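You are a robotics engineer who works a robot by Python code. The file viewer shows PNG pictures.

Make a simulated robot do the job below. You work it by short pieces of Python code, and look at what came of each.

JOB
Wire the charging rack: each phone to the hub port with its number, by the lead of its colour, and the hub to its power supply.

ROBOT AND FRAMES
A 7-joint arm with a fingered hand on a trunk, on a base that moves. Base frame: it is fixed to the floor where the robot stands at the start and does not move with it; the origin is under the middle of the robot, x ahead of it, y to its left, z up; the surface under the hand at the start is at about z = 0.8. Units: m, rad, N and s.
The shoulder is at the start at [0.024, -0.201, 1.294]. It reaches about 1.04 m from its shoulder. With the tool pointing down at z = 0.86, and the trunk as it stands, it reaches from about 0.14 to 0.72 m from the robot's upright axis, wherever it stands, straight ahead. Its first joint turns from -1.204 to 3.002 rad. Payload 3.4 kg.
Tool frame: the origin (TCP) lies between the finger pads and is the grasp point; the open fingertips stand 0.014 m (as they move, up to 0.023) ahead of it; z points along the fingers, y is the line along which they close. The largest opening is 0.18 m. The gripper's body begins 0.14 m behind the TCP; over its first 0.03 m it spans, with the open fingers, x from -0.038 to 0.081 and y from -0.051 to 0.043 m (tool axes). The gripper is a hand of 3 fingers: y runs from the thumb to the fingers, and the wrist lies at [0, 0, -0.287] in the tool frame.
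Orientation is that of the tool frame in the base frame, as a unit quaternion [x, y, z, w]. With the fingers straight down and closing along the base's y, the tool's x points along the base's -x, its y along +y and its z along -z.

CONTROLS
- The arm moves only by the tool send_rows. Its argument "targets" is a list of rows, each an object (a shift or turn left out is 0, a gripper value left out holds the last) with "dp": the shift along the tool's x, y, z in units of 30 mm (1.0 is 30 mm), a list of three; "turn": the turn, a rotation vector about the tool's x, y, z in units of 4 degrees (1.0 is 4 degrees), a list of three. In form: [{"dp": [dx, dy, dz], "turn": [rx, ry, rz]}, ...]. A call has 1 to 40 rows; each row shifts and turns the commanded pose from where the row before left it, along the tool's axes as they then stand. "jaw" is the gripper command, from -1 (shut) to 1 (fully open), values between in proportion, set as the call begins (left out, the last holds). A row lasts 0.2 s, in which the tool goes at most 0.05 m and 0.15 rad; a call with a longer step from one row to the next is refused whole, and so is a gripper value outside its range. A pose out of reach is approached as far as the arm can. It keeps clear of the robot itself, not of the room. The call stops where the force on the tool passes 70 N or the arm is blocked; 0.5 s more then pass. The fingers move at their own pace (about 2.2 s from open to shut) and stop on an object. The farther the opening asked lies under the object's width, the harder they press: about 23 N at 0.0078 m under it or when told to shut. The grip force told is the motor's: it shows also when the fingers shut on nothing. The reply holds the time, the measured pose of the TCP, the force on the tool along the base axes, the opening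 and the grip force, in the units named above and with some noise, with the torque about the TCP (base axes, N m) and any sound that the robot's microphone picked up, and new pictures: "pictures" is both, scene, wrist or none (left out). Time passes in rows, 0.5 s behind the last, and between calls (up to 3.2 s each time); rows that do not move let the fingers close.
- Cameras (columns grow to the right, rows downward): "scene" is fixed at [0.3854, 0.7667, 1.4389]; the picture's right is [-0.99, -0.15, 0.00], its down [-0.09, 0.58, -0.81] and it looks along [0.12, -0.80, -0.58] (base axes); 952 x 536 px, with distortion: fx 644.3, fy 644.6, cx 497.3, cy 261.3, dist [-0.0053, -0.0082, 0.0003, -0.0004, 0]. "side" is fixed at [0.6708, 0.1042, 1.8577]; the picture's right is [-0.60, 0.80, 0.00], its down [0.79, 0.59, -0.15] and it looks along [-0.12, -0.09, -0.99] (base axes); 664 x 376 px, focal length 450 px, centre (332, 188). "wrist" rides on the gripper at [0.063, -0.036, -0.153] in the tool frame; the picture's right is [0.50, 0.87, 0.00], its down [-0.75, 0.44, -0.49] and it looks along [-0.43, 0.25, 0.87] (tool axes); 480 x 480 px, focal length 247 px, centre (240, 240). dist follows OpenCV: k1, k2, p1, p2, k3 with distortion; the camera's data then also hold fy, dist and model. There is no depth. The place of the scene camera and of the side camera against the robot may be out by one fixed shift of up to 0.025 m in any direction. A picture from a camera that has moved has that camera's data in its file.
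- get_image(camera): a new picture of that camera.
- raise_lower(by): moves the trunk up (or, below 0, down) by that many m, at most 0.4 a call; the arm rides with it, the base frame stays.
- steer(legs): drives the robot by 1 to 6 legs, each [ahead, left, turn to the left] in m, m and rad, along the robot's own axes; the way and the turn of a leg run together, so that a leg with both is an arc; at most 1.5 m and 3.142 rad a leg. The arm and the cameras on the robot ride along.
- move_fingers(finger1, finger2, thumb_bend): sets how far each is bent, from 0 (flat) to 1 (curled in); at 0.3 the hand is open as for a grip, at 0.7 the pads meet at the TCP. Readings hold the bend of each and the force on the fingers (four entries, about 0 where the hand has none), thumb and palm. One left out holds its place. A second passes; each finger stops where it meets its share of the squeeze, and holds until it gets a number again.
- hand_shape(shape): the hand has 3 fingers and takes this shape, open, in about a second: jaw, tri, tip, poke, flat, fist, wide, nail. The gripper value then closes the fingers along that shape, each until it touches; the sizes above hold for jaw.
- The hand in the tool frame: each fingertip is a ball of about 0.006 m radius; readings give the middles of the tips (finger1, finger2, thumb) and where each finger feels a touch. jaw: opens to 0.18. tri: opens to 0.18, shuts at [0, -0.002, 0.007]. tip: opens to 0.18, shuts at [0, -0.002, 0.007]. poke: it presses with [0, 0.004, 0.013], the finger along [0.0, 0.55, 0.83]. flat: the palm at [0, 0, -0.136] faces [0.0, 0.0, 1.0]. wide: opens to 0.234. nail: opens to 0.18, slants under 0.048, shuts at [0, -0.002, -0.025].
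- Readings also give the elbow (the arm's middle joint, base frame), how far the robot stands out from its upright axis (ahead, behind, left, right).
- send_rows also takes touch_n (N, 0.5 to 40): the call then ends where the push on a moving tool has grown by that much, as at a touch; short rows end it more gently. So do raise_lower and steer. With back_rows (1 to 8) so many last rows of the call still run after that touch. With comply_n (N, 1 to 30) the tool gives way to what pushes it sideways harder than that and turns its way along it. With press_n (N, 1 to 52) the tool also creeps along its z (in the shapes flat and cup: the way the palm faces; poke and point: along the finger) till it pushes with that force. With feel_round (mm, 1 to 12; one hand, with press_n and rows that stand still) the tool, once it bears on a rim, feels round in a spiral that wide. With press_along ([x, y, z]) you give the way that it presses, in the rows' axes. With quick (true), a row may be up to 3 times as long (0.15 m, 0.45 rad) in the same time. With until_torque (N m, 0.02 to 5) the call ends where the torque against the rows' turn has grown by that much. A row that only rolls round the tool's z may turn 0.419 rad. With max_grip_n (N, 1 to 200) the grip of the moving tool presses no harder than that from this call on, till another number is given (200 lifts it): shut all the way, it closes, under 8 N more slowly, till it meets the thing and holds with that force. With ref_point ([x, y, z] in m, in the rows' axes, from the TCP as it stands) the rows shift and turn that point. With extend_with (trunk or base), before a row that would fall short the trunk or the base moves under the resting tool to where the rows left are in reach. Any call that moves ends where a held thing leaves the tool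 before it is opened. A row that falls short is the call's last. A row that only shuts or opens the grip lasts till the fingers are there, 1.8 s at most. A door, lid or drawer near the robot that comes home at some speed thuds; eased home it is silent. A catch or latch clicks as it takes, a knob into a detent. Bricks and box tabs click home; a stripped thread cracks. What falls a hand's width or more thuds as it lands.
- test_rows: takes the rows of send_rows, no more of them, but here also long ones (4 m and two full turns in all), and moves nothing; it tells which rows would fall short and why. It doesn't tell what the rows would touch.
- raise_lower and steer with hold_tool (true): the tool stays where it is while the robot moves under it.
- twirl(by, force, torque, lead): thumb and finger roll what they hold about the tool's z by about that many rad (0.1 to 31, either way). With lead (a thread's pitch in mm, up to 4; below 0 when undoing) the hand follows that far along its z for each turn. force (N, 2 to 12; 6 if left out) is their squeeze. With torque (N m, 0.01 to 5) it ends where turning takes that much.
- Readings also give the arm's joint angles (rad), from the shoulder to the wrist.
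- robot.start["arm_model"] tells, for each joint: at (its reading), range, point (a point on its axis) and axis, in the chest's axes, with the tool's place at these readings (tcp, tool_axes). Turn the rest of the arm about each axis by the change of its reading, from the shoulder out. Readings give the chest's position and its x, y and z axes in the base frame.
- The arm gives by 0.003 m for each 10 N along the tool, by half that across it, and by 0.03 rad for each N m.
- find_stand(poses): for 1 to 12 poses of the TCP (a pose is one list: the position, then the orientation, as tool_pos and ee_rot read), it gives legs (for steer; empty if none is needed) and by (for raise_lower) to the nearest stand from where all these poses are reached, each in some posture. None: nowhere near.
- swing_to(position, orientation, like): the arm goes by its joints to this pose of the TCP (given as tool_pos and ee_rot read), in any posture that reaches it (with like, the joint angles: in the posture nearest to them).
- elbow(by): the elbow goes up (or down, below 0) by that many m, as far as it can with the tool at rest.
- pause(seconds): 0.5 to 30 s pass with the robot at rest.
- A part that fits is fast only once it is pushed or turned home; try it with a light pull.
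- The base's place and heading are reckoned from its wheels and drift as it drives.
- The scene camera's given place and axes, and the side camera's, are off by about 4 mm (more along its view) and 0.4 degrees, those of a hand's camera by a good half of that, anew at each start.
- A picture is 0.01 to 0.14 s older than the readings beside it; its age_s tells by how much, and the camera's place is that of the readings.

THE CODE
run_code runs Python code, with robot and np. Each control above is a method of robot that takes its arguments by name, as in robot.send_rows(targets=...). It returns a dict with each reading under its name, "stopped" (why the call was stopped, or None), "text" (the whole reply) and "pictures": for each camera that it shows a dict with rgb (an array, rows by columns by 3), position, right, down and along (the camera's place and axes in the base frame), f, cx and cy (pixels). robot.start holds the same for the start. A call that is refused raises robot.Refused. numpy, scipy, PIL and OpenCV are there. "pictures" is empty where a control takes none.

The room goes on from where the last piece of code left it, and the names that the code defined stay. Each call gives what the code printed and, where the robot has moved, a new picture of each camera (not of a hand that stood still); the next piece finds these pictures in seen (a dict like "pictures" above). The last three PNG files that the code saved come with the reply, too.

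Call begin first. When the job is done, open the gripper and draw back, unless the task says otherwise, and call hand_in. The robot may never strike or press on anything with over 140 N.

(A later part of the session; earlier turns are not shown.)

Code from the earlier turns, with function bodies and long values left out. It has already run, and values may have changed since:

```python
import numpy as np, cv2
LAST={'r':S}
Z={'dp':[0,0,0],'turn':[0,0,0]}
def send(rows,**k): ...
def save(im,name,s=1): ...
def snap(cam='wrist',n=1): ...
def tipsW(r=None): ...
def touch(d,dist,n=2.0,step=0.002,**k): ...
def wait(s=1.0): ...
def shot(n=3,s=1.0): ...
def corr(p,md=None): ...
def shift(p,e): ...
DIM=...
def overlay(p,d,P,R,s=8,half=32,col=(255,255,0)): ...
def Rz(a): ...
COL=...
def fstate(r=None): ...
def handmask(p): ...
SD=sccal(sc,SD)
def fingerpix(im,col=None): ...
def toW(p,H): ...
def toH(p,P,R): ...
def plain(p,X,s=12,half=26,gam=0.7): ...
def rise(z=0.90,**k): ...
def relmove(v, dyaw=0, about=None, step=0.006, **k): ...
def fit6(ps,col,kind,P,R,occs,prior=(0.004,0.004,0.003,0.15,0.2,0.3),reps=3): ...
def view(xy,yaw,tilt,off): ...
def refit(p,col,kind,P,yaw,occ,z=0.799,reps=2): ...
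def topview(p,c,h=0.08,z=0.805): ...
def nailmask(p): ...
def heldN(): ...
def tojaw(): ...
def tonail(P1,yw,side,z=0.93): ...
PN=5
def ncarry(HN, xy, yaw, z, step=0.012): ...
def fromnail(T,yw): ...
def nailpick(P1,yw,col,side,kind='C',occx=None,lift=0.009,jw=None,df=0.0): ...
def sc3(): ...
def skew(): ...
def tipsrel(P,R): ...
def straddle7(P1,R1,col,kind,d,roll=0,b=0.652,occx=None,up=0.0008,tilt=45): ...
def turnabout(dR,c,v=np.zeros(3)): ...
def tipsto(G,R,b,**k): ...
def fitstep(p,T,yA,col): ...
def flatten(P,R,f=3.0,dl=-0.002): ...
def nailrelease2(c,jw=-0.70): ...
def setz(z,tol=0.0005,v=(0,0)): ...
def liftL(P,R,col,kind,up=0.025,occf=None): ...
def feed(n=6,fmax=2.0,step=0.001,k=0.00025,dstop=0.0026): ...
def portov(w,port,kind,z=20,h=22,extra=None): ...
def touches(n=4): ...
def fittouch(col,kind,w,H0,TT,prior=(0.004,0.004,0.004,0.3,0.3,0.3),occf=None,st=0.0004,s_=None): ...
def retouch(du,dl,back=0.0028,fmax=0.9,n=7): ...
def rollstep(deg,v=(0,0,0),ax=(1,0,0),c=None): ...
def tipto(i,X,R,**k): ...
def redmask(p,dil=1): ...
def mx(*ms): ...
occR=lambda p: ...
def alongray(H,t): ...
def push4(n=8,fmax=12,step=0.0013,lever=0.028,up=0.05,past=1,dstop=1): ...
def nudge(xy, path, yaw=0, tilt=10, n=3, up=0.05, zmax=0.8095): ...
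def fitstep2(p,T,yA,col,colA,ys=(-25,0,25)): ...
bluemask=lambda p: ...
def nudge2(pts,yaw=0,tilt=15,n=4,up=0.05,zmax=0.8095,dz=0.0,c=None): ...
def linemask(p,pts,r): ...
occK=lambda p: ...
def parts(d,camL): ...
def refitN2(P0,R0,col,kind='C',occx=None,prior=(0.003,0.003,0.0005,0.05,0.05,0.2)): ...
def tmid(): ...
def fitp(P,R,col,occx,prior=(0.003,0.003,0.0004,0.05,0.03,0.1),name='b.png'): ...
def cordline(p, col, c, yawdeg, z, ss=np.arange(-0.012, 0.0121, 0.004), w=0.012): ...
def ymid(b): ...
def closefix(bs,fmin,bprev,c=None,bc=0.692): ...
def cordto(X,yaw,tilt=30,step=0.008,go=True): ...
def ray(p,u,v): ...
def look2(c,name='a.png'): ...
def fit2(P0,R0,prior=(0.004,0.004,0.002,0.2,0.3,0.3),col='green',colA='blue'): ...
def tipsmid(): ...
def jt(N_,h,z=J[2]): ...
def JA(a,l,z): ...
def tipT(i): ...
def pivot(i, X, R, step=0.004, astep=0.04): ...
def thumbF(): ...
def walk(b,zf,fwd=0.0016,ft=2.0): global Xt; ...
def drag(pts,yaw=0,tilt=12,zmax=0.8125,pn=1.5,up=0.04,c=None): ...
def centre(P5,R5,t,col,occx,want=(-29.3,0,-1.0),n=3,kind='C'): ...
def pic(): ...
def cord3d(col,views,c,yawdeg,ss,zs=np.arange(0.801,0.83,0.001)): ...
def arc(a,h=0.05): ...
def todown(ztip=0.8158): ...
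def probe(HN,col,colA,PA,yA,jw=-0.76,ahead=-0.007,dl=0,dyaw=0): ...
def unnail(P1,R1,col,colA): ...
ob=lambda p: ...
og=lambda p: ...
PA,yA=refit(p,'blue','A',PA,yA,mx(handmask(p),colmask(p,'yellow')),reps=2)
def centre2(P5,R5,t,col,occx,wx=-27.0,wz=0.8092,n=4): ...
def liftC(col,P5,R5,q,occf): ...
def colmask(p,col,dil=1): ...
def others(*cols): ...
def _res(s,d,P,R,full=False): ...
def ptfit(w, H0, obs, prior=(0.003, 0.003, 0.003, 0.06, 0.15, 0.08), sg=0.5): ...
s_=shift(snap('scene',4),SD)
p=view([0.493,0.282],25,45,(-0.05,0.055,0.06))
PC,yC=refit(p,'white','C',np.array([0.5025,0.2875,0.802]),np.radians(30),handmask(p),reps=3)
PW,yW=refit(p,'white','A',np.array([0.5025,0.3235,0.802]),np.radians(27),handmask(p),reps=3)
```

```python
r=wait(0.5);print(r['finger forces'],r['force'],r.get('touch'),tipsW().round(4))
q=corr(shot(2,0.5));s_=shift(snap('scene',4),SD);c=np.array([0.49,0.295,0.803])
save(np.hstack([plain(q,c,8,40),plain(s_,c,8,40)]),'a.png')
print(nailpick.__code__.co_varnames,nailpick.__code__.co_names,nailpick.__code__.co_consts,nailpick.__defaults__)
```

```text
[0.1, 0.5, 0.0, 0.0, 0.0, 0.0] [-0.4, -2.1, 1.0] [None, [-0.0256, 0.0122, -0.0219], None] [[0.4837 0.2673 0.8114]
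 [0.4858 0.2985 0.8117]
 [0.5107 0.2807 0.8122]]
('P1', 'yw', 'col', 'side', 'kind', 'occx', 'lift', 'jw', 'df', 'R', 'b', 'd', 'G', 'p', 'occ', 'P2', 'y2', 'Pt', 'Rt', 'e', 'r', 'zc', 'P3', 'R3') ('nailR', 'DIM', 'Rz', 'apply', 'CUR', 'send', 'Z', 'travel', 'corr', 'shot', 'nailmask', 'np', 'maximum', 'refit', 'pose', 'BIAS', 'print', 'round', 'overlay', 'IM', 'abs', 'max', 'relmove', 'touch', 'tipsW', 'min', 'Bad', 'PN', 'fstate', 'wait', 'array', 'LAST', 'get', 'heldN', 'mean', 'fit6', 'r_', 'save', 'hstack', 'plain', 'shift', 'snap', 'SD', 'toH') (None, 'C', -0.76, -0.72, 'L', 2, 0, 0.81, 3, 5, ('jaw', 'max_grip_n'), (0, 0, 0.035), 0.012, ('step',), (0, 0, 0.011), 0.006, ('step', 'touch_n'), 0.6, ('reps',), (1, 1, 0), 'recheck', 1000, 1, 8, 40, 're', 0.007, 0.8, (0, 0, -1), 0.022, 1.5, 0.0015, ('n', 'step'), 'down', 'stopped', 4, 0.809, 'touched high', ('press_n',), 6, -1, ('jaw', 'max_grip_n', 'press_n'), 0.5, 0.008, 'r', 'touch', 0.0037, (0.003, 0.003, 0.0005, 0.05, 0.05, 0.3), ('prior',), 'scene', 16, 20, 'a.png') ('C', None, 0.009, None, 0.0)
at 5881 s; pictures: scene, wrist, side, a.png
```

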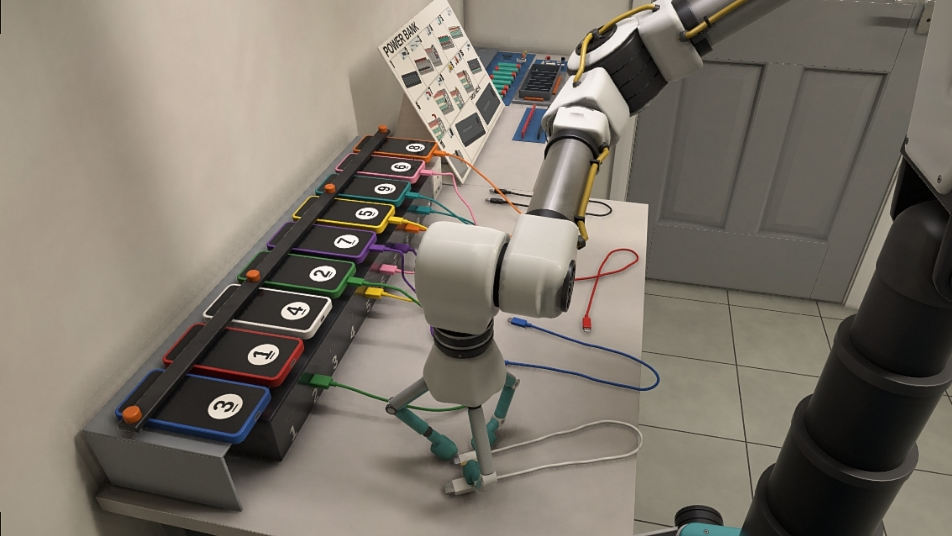

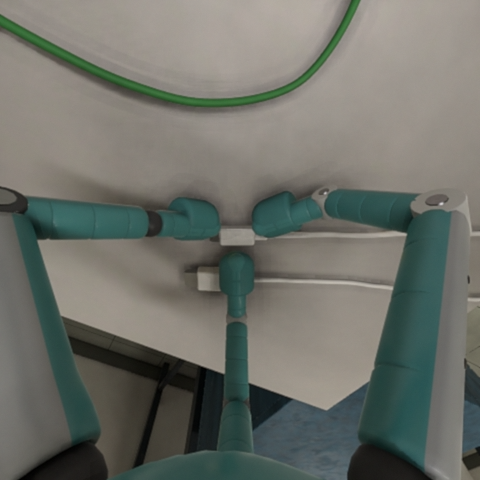

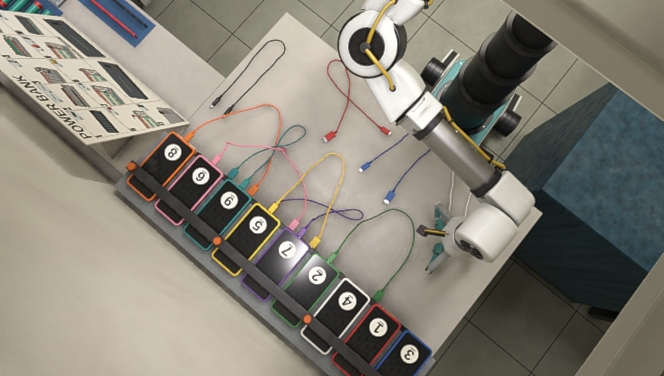

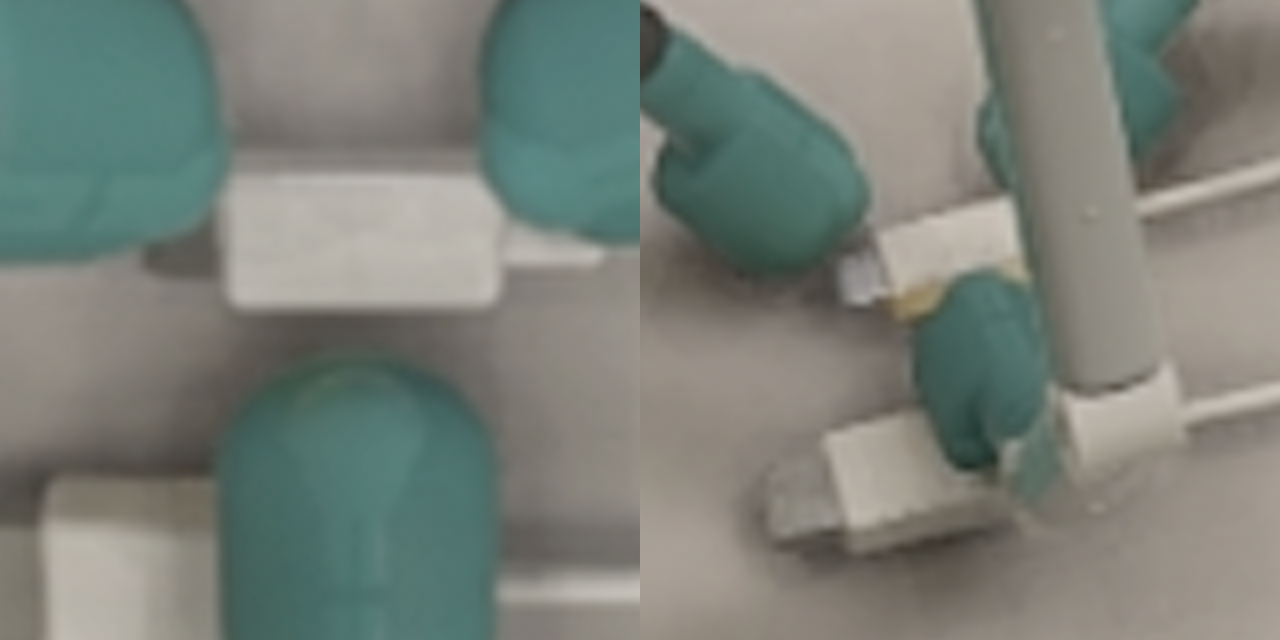

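```python
Ry=Rz(yC)
relmove(Ry.apply([0,-0.0045,0.001]),step=0.002)
r=touch([0,0,-1],0.008,n=1.5,step=0.001);print(r['stopped'],tipsW()[:,2].round(4),r['finger forces'])
if tipsW()[:,2].min()<0.8095:
    relmove([0,0,0.0006],step=0.002);r=touch(Ry.apply([0,1,0]),0.009,n=3,step=0.0015);print(r['stopped'],r['force'],r['finger forces'])
    relmove(Ry.apply([0,-0.003,0.001]),step=0.002)
relmove([0,0,0.014],step=0.004)
q=corr(shot(2,0.6));PC,yC=refit(q,'white','C',PC,yC,nailmask(q),reps=3)
s_=shift(snap('scene',4),SD);save(np.hstack([overlay(q,DIM['C'],PC,Rz(yC),8,40),plain(q,c,8,40),plain(s_,c,8,40)]),'a.png')
```

```text
stopped in row 6: the force on the tool changed by as much as was asked; the commanded pose now lies on the row's line, as far along as the tool got [0.8082 0.8074 0.809 ] [0.0, 0.1, 0.0, 0.1, 0.0, 0.0]
None [-0.1, -0.5, 0.1] [0.0, 0.2, 0.1, 0.1, 0.1, 0.0]
refit white C [0.4999 0.2946] 32.2 rms 8.0
at 5889 s; pictures: scene, wrist, side, a.png
```

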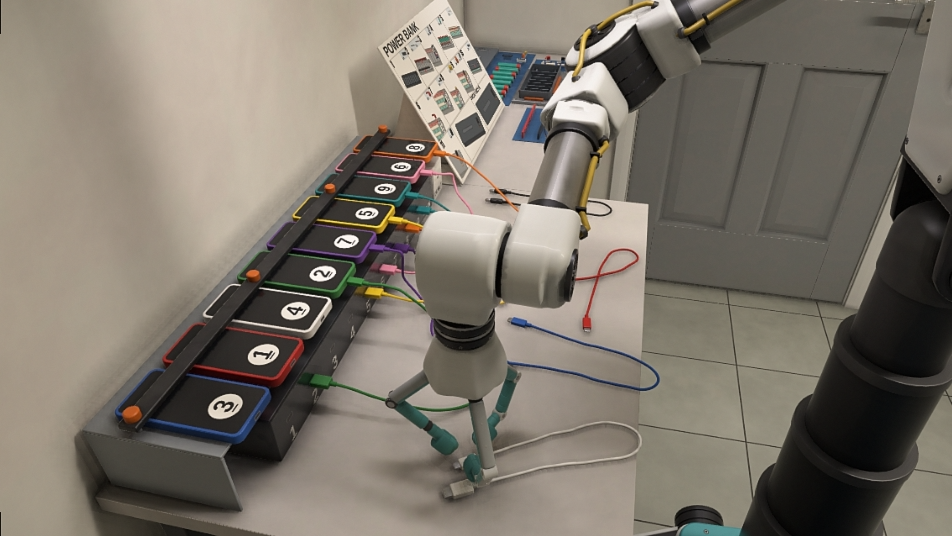

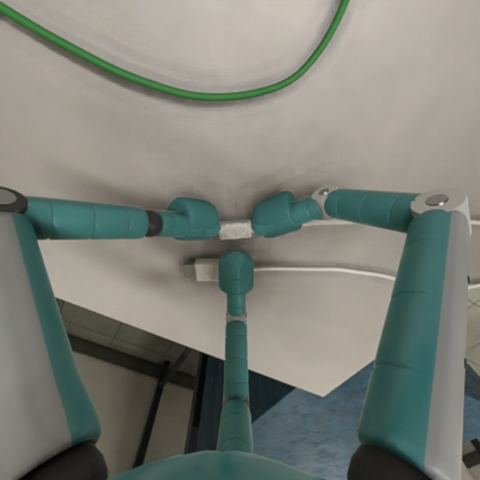

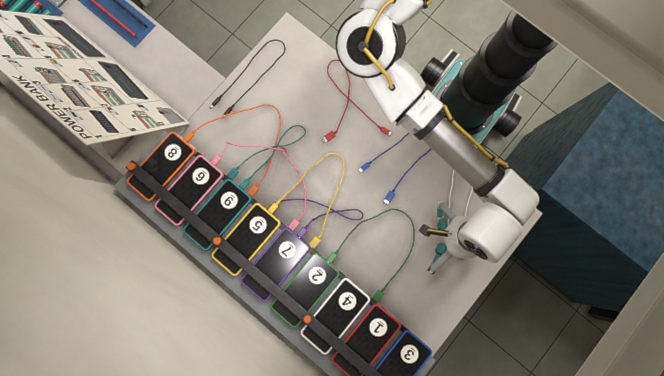

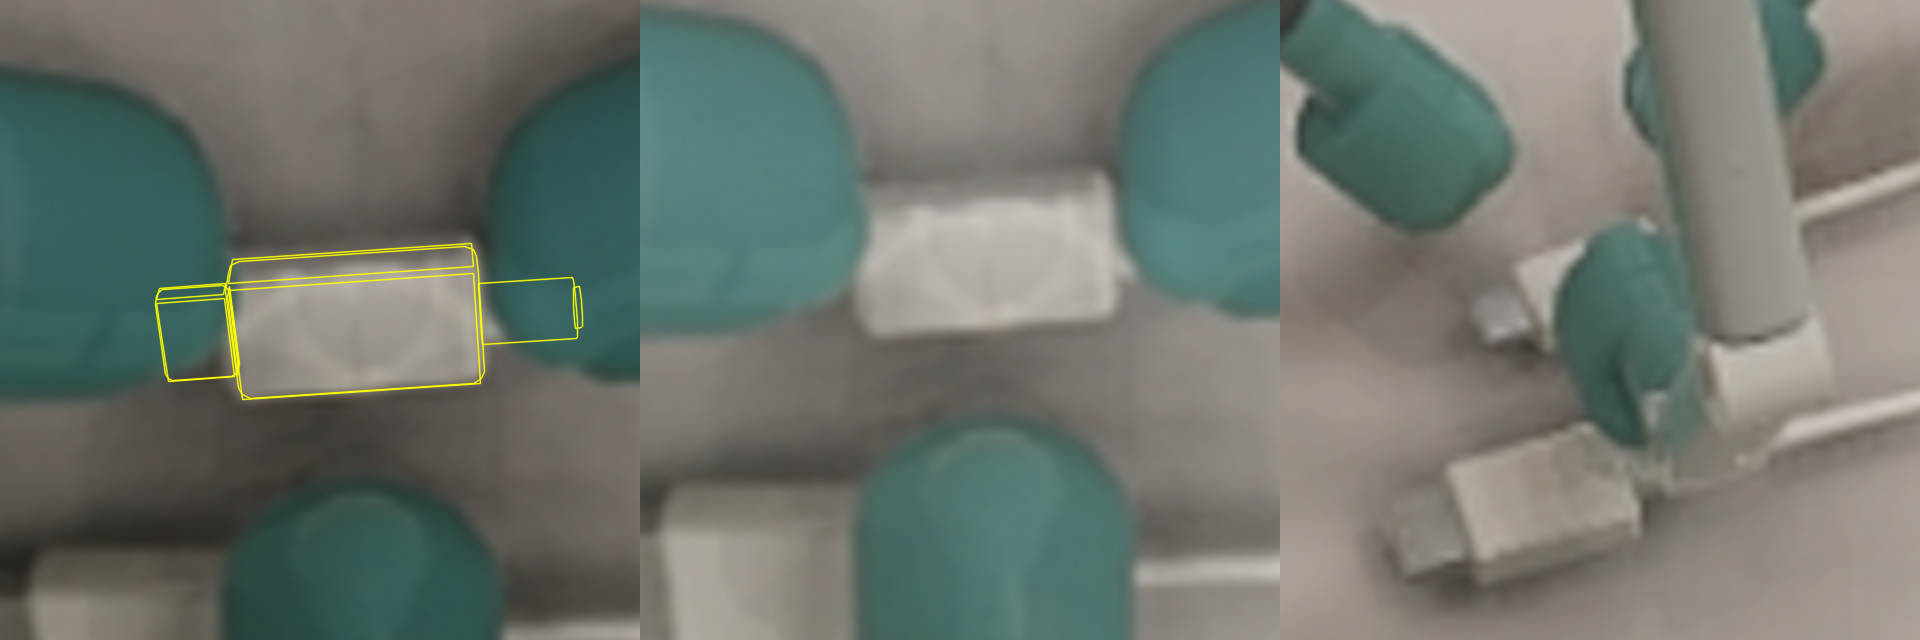

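```python
print(PN)
def nailclose(P1,yw,col,lift=0.008,kind='C'):
    send([Z]*3,press_n=PN);send([Z]*6,jaw=-1,max_grip_n=5,press_n=PN);fstate();wait(0.5)
    relmove([0,0,lift],step=0.008);fstate();print(LAST['r'].get('touch'));heldN()
    zc=tipsW()[:,2].mean()-0.0037;p=corr(shot(2,0.6))
    P3,R3=fit6([p],col,kind,np.r_[P1[:2],zc],Rz(yw),[nailmask(p)],prior=(0.003,0.003,0.0005,0.05,0.05,0.3))
    save(np.hstack([overlay(p,DIM[kind],P3,R3,8,40),plain(shift(snap('scene',3),SD),P3,16,20)]),'a.png');return toH(p,P3,R3)
relmove(Rz(yC).apply([0,-0.0013,0]),step=0.002)
r=touch([0,0,-1],0.02,n=1.5,step=0.0015);print(r['stopped'] is not None,tipsW()[:,2].round(4),r['finger forces'])
if tipsW()[:,2].min()<0.809: HN=nailclose(PC+Rz(yC).apply([0,-0.003,0]),yC,'white')
```

```text
5
True [0.8077 0.8088 0.8085] [0.1, 0.0, 0.0, 0.0, 0.1, 0.0]
tips [[10.9, 6.2, -25.1], [-12.5, 7.1, -25.1], [-0.1, -11.4, -26.1]] f 3.8 8.3 4.3 g 4.8 w 0.0145 F [0.12, -0.25, 4.08] z 0.7808
tips [[11.3, 6.2, -24.9], [-12.5, 7.1, -25.1], [-0.2, -11.6, -26.8]] f 3.3 4.6 1.7 g 5.2 w 0.0137 F [0.6, 0.6, -0.2] z 0.7861
[[0.0064, 0.0046, -0.0254], [-0.0086, 0.0033, -0.0239], [-0.0039, -0.0084, -0.025]]
pose [0.5019 0.2957 0.808 ] yaw,pitch(down),roll [37.7  0.5  0.6] rms 10.4
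at 5897 s; pictures: scene, wrist, side, a.png
```

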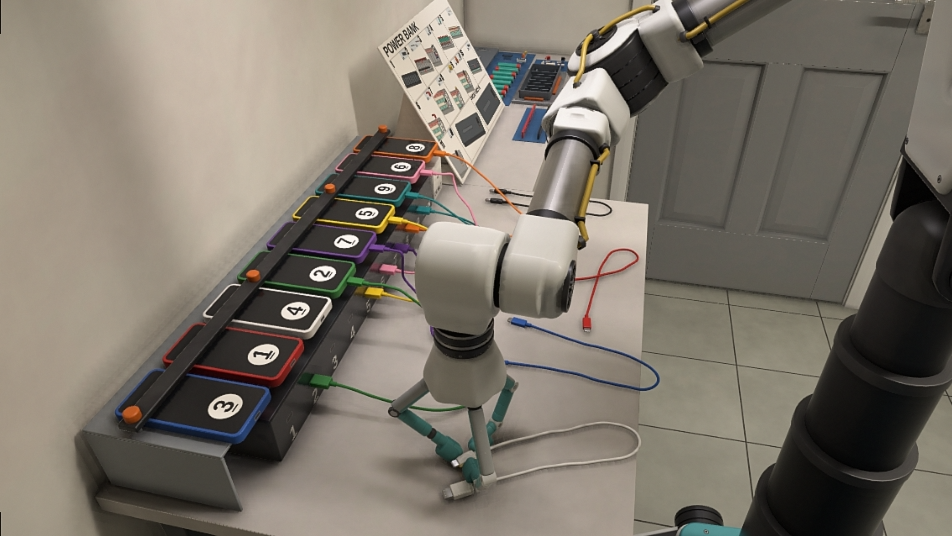

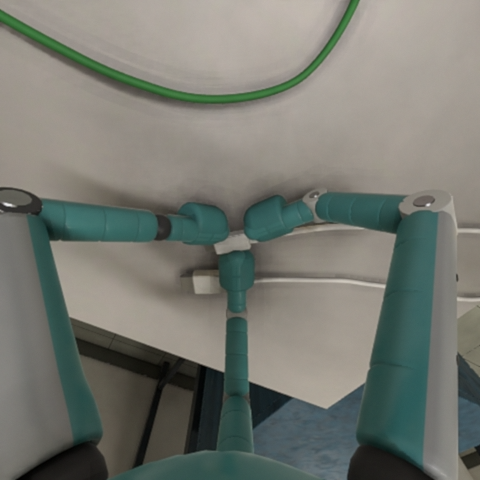

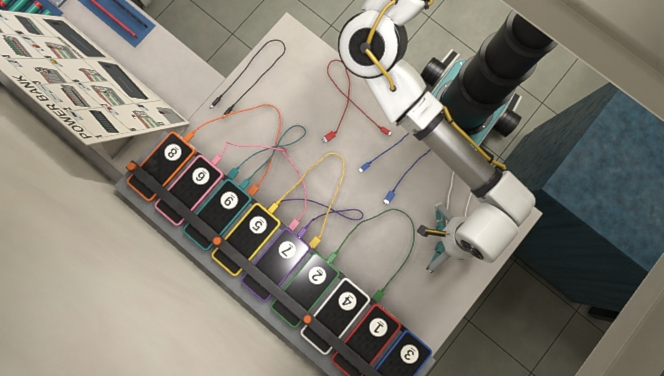

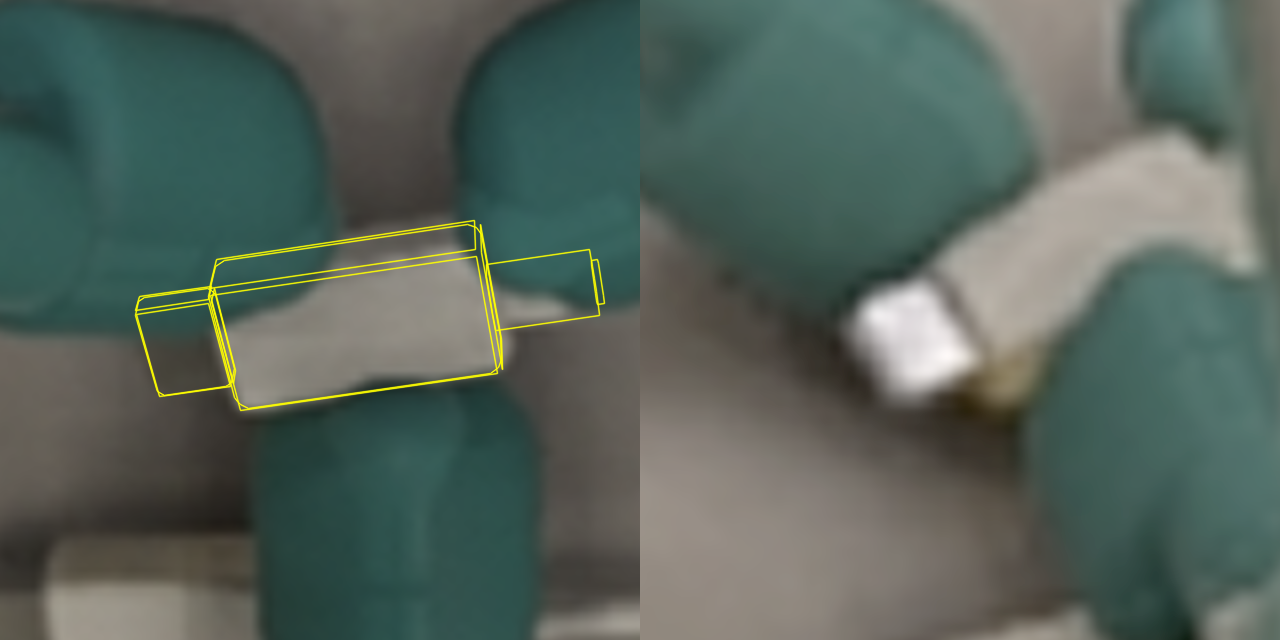

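```python
relmove([0,0,0.018]);heldN()
ncarry(HN,[0.485,0.20],10,0.827)
ncarry(HN,[0.445,0.055],-25,0.827)
s1=snap('scene',1)
ncarry(HN,[0.468,0.10],-12,0.827)
q=corr(shot(3,0.6));s2=snap('scene',1)
save(np.hstack([s1['rgb'][300:520,400:720],s2['rgb'][300:520,400:720]]).repeat(2,0).repeat(2,1),'a.png')
PA,yA=refit(q,'blue','A',PA,yA,fingerpix(q['rgb']),reps=3);save(overlay(q,DIM['A'],PA,Rz(yA),10,32),'c.png')
```

```text
tips [[11.3, 6.2, -24.9], [-12.5, 7.1, -25.1], [-0.2, -11.6, -26.8]] f 3.8 4.6 1.9 g 4.9 w 0.0136 F [1.0, -0.1, -0.6] z 0.8077
tips [[9.1, 5.3, -24.3], [-12.7, 6.9, -25.4], [-0.3, -10.6, -25.1]] f 3.5 4.4 2.4 g 5.1 w 0.0119 F [-0.2, -0.2, 0.1] z 0.8037
tips [[9.1, 5.3, -24.3], [-12.7, 6.9, -25.4], [-0.3, -10.6, -25.1]] f 3.6 4.5 2.3 g 4.3 w 0.0119 F [-0.8, -0.2, -1.2] z 0.8079
refit blue A [0.4998 0.1253] 3.3 rms 5.7
at 5907 s; pictures: scene, wrist, side, a.png, c.png
```

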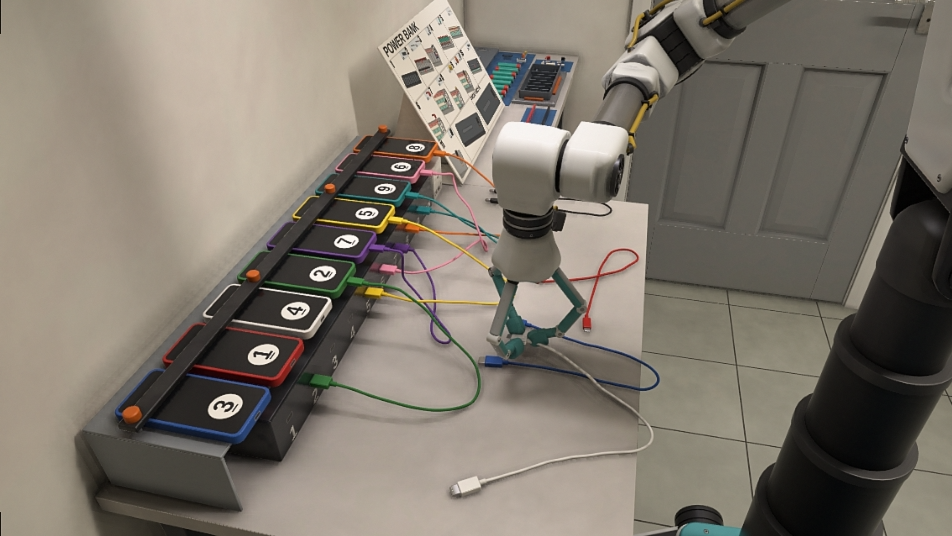

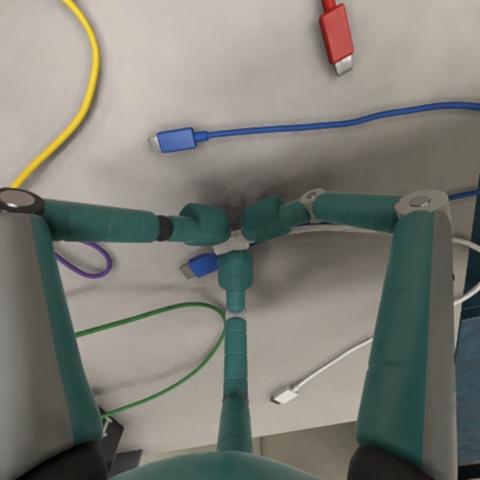

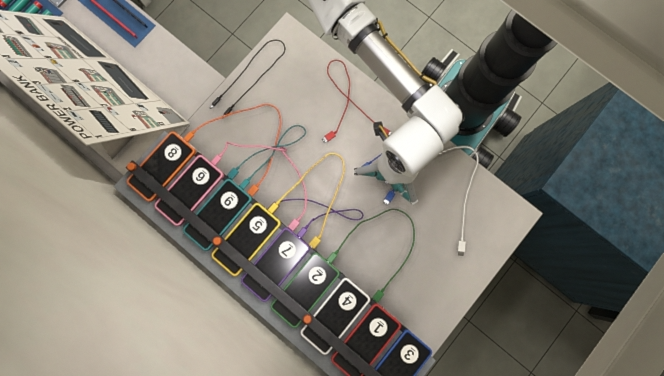

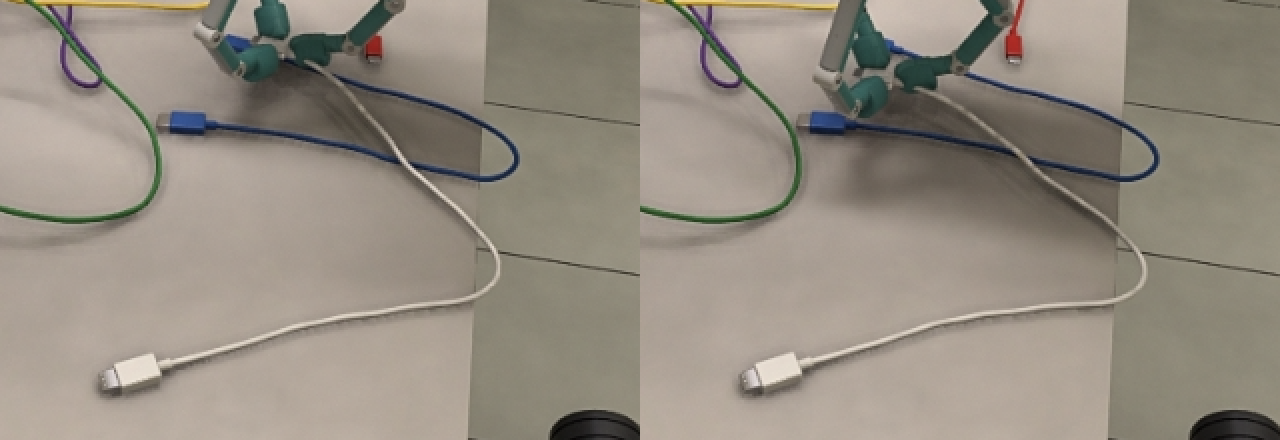

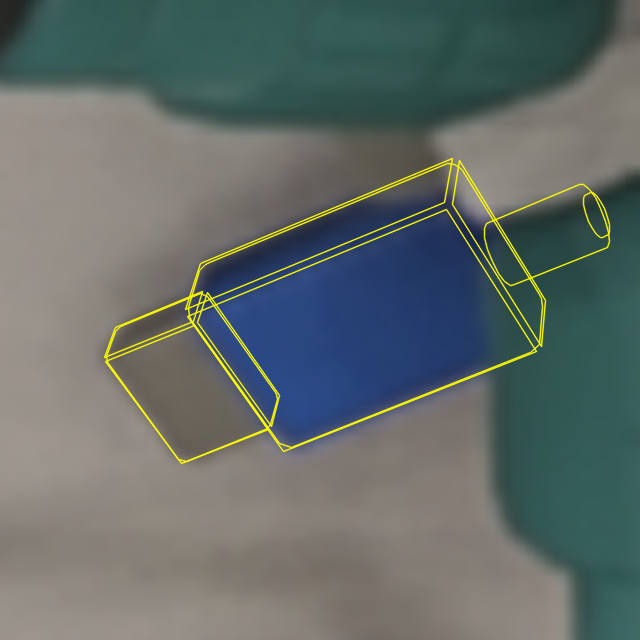

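```python
HN,q=refitN2(*toW(corr(shot(1,0.5)),HN),'white',occx=ob)
import shutil;shutil.copy('b.png','c.png')
P1,R1=probe(HN,'white','blue',PA,yA,jw=-0.78,ahead=-0.007,dyaw=-12)
```

```text
pose [0.468  0.1022 0.8273] yaw,pitch(down),roll [-2.1  1.4  0.8] rms 7.5
tips [[9.1, 5.3, -24.3], [-12.7, 6.9, -25.4], [-0.3, -10.6, -25.1]] f 3.6 4.4 2.4 g 4.8 w 0.0119 F [-0.8, 0.2, 0.1] z 0.8003
off [-0.5  0.6  0. ]
on step [0.814  0.8153 0.8149] [ 0.2 -0.1  0.6]
tips [[13.7, 6.6, -25.8], [-15.1, 8.3, -23.4], [0.3, -14.9, -26.0]] f 0.1 0.1 0.1 g 0.0 w 0.0191 F [0.19, -0.07, 0.11] z 0.7898
pose [0.4928 0.1182 0.81  ] yaw,pitch(down),roll [-21.1   2.5   0.2] rms 10.9
moved [-0.6 -3.8  0.3] -12.5 rel A [-7.4 -6.6  7.5]
at 5918 s; pictures: scene, wrist, side, c.png, b.png
```

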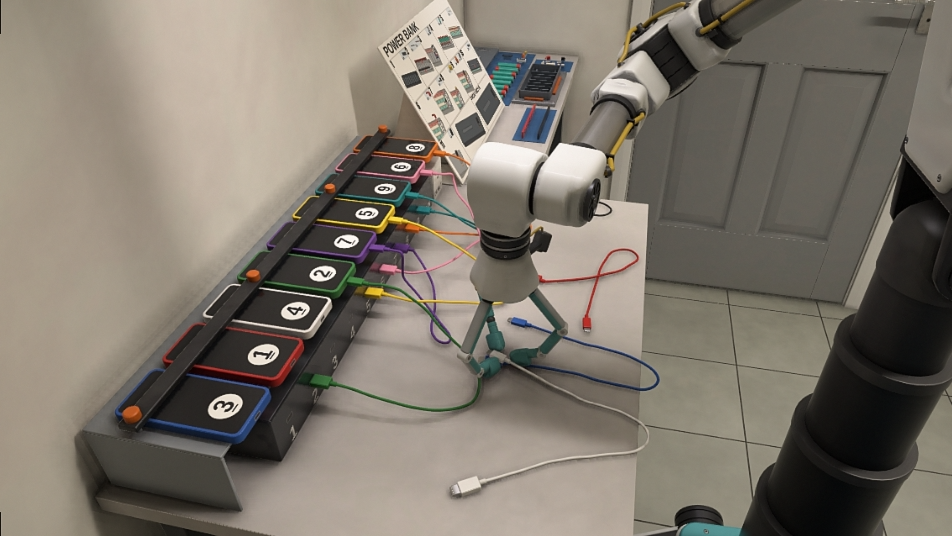

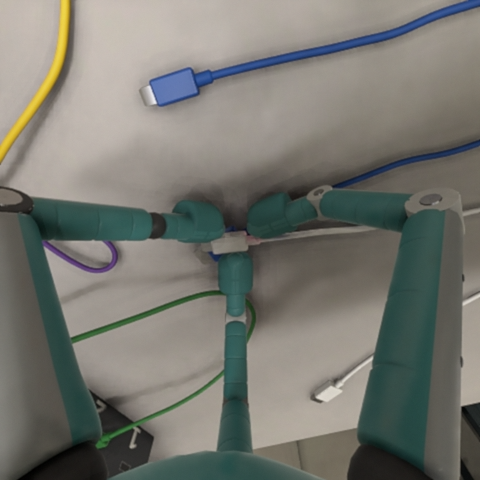

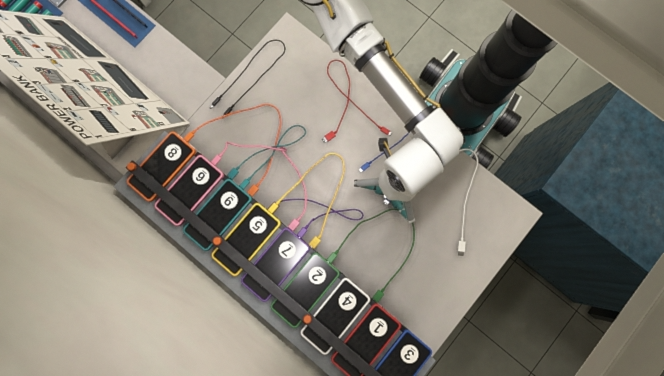

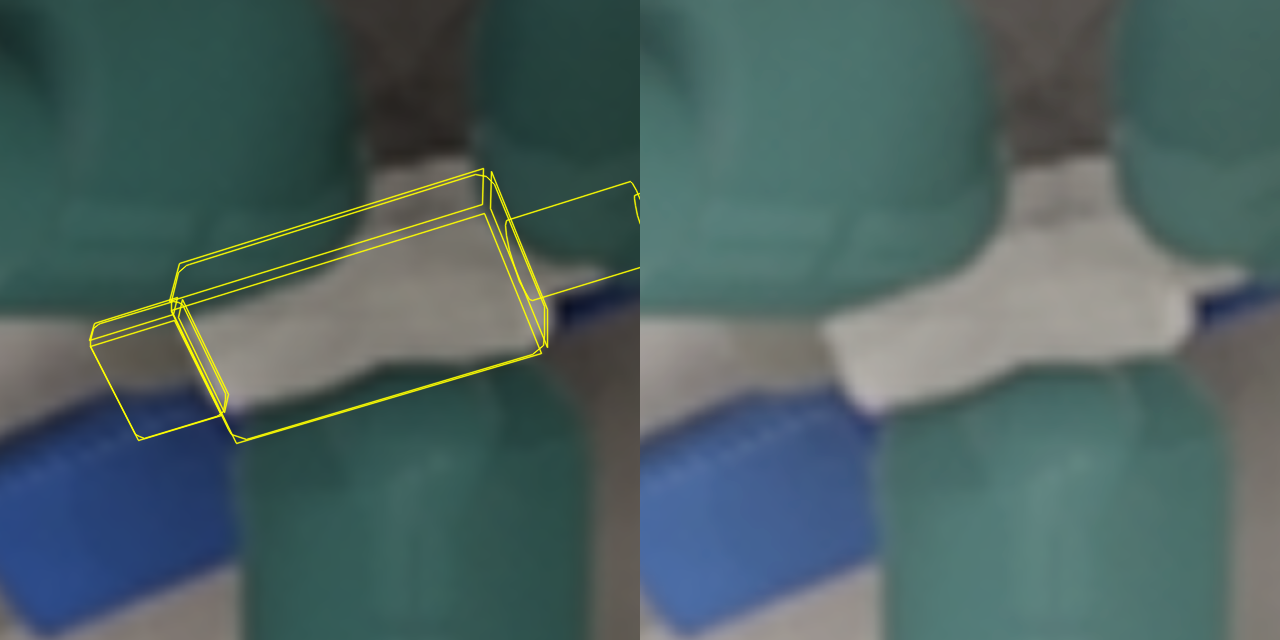

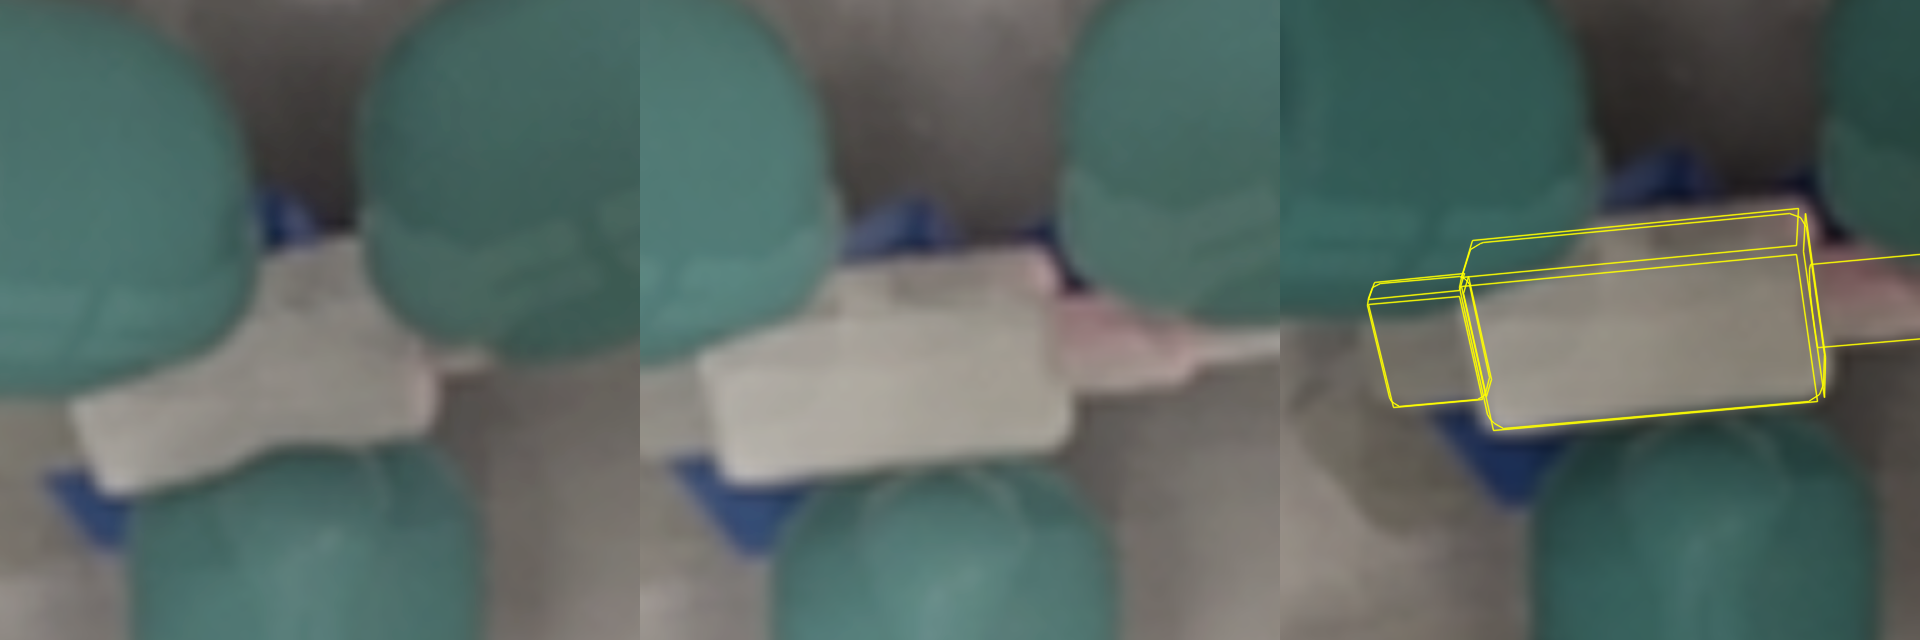

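```python
ok,P2,R2=unnail(P1,R1,'white','blue');print(ok,(Rz(-yA).apply(P2-R2.apply([0.011,0,0])-PA)*1000).round(1))
if ok:
    y2=R2.as_euler('ZYX')[0];p=fromnail(P2,np.radians(-10));P4,R4=fitstep2(p,P2,y2,'white','blue',ys=(0,))
```

```text
pose [0.4921 0.1174 0.8103] yaw,pitch(down),roll [-21.9   4.1   1.2] rms 11.1
joint moved 1.4
pose [0.4914 0.1174 0.8101] yaw,pitch(down),roll [-22.6   2.6   0.7] rms 11.1
joint moved 1.1
True [-18.7  -2.6   8.1]
0 [0.4931 0.1159 0.8102] -25.3 19.7
pose [0.4922 0.1162 0.8109] yaw,pitch(down),roll [-24.6   1.7   2. ] rms 21.4
at 5935 s; pictures: scene, wrist, side, b.png, a.png, c.png
```

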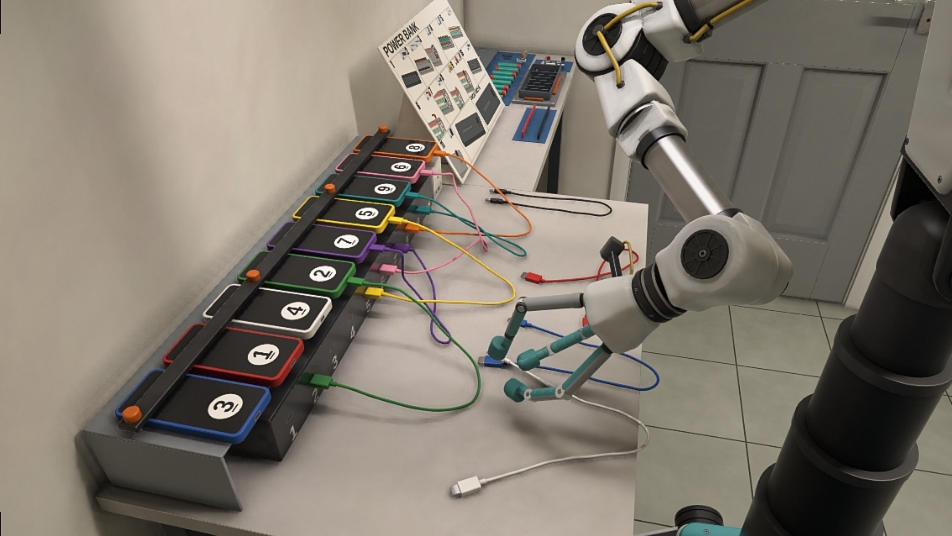

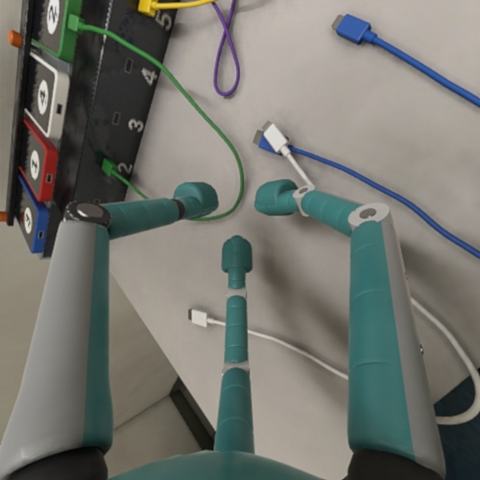

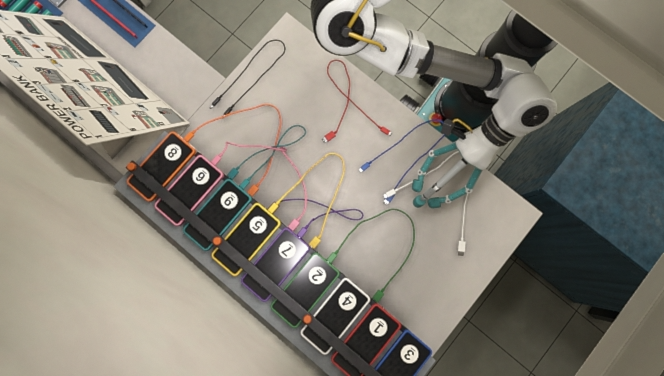

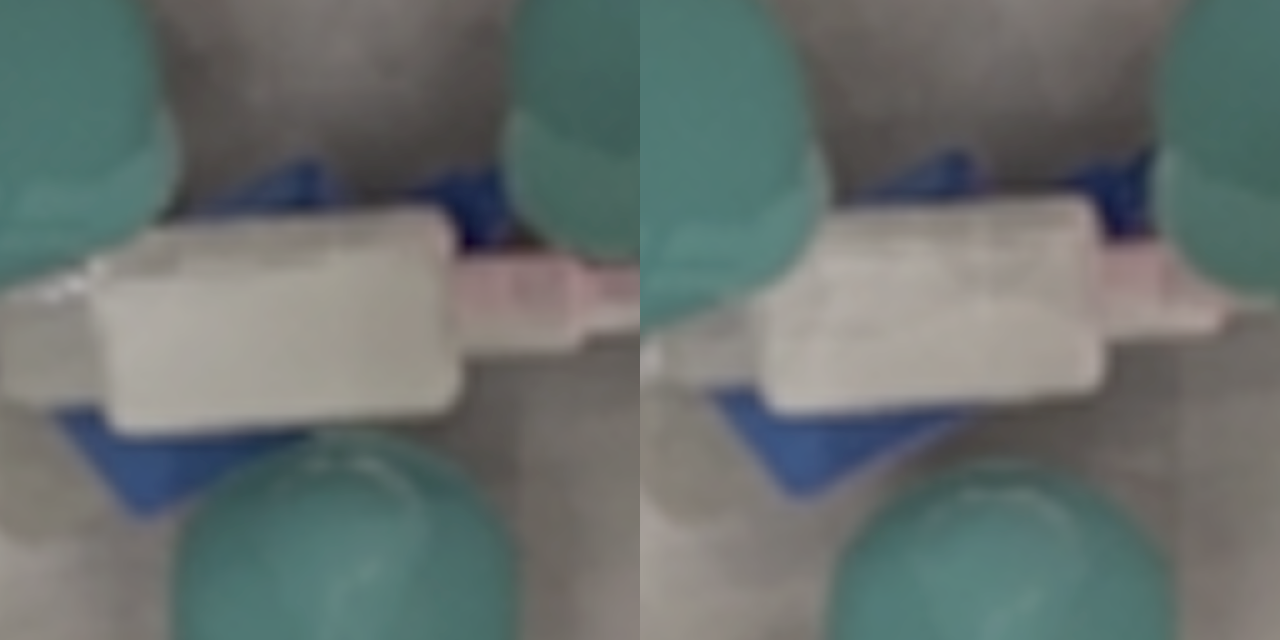

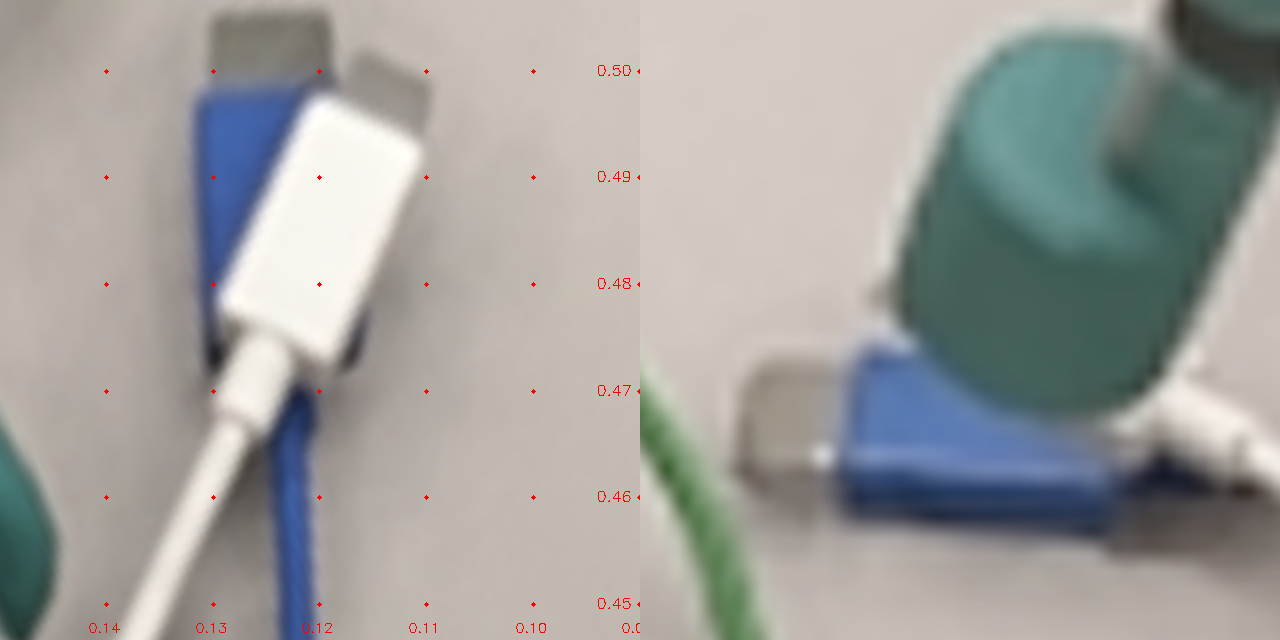

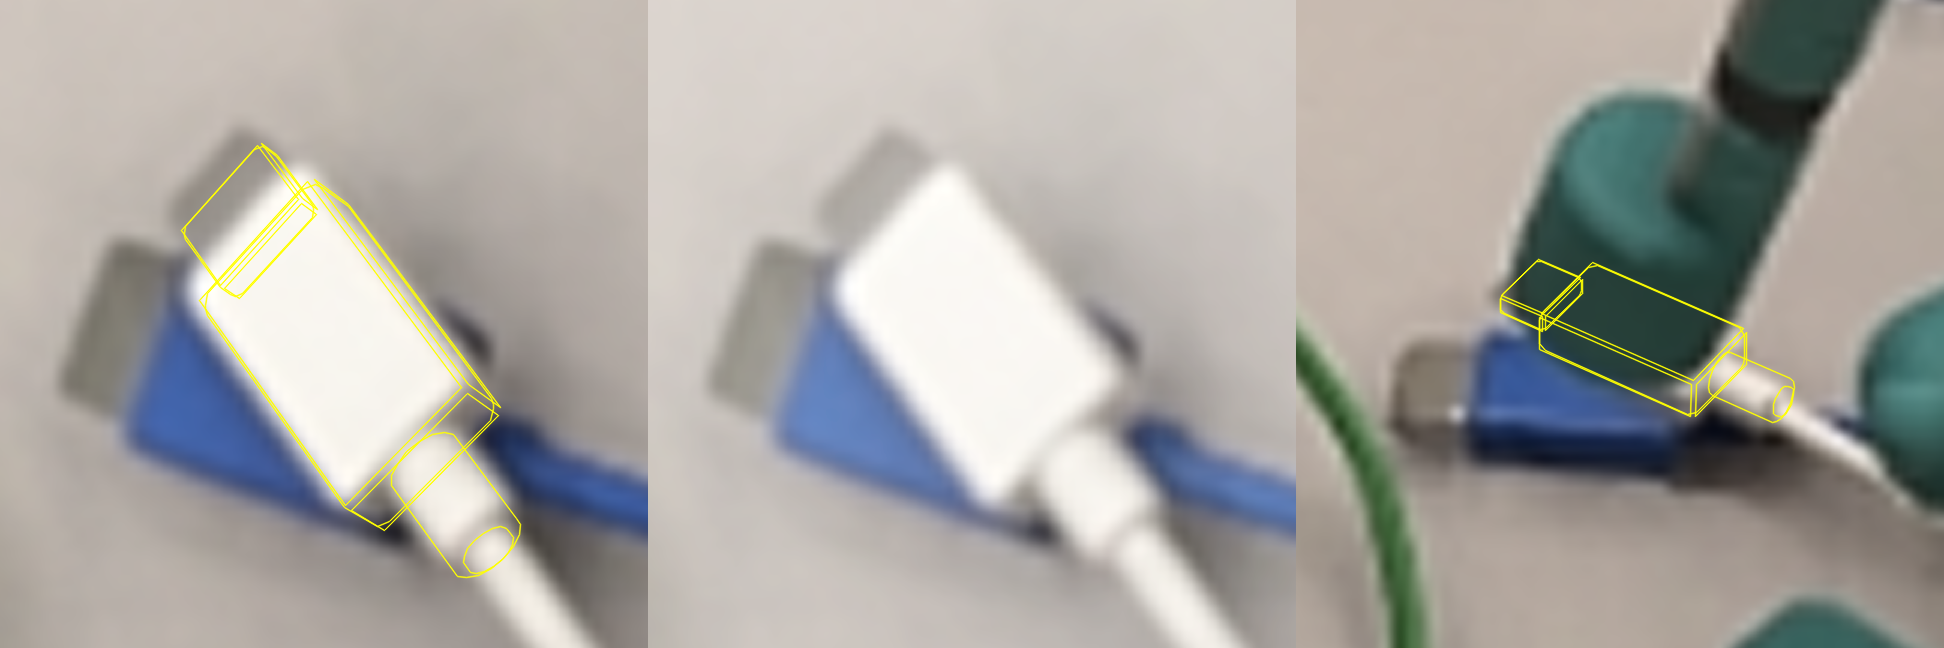

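```python
P4=np.array([0.4936,0.1158,0.8098]);R4=Rz(np.radians(-25.5))
P5,R5,t=straddle7(P4,R4,'white','C',0.0283,roll=0,b=0.666,tilt=36,occx=ob)
P5,R5,t=centre2(P5,R5,t,'white',ob,wx=-26.6)
```

```text
down True [0.8078 0.8083 0.9124]
pose [0.4865 0.1122 0.81  ] yaw,pitch(down),roll [-41.2  -0.1  25.2] rms 21.4
tips in plug frame [[-20.5, -11.4, 5.2], [-28.2, 11.4, -5.8]] tip z [0.8089 0.8087]
pose [0.4867 0.1122 0.8102] yaw,pitch(down),roll [-42.3  -1.2  12.8] rms 21.1
tips in plug frame [[-22.4, -14.7, 2.8], [-30.6, 9.9, -2.9]] tip z [0.8083 0.8081]
pose [0.4881 0.116  0.8104] yaw,pitch(down),roll [-33.8   1.1  62.8] rms 21.0
tips in plug frame [[-22.6, -5.7, 10.9], [-27.7, 5.4, -12.4]] tip z [0.8099 0.8092]
pose [0.4851 0.1203 0.8151] yaw,pitch(down),roll [-19.6  12.6  99.6] rms 22.2
tips in plug frame [[-21.3, -8.0, 9.6], [-19.8, -12.7, -16.2]] tip z [0.8096 0.8089]
pose [0.4744 0.1224 0.836 ] yaw,pitch(down),roll [-17.3  15.8  94.2] rms 20.7
tips in plug frame [[-9.8, -28.7, 2.5], [-7.3, -30.6, -23.6]] tip z [0.8101 0.8094]
at 5953 s; pictures: scene, wrist, side, b.png
```

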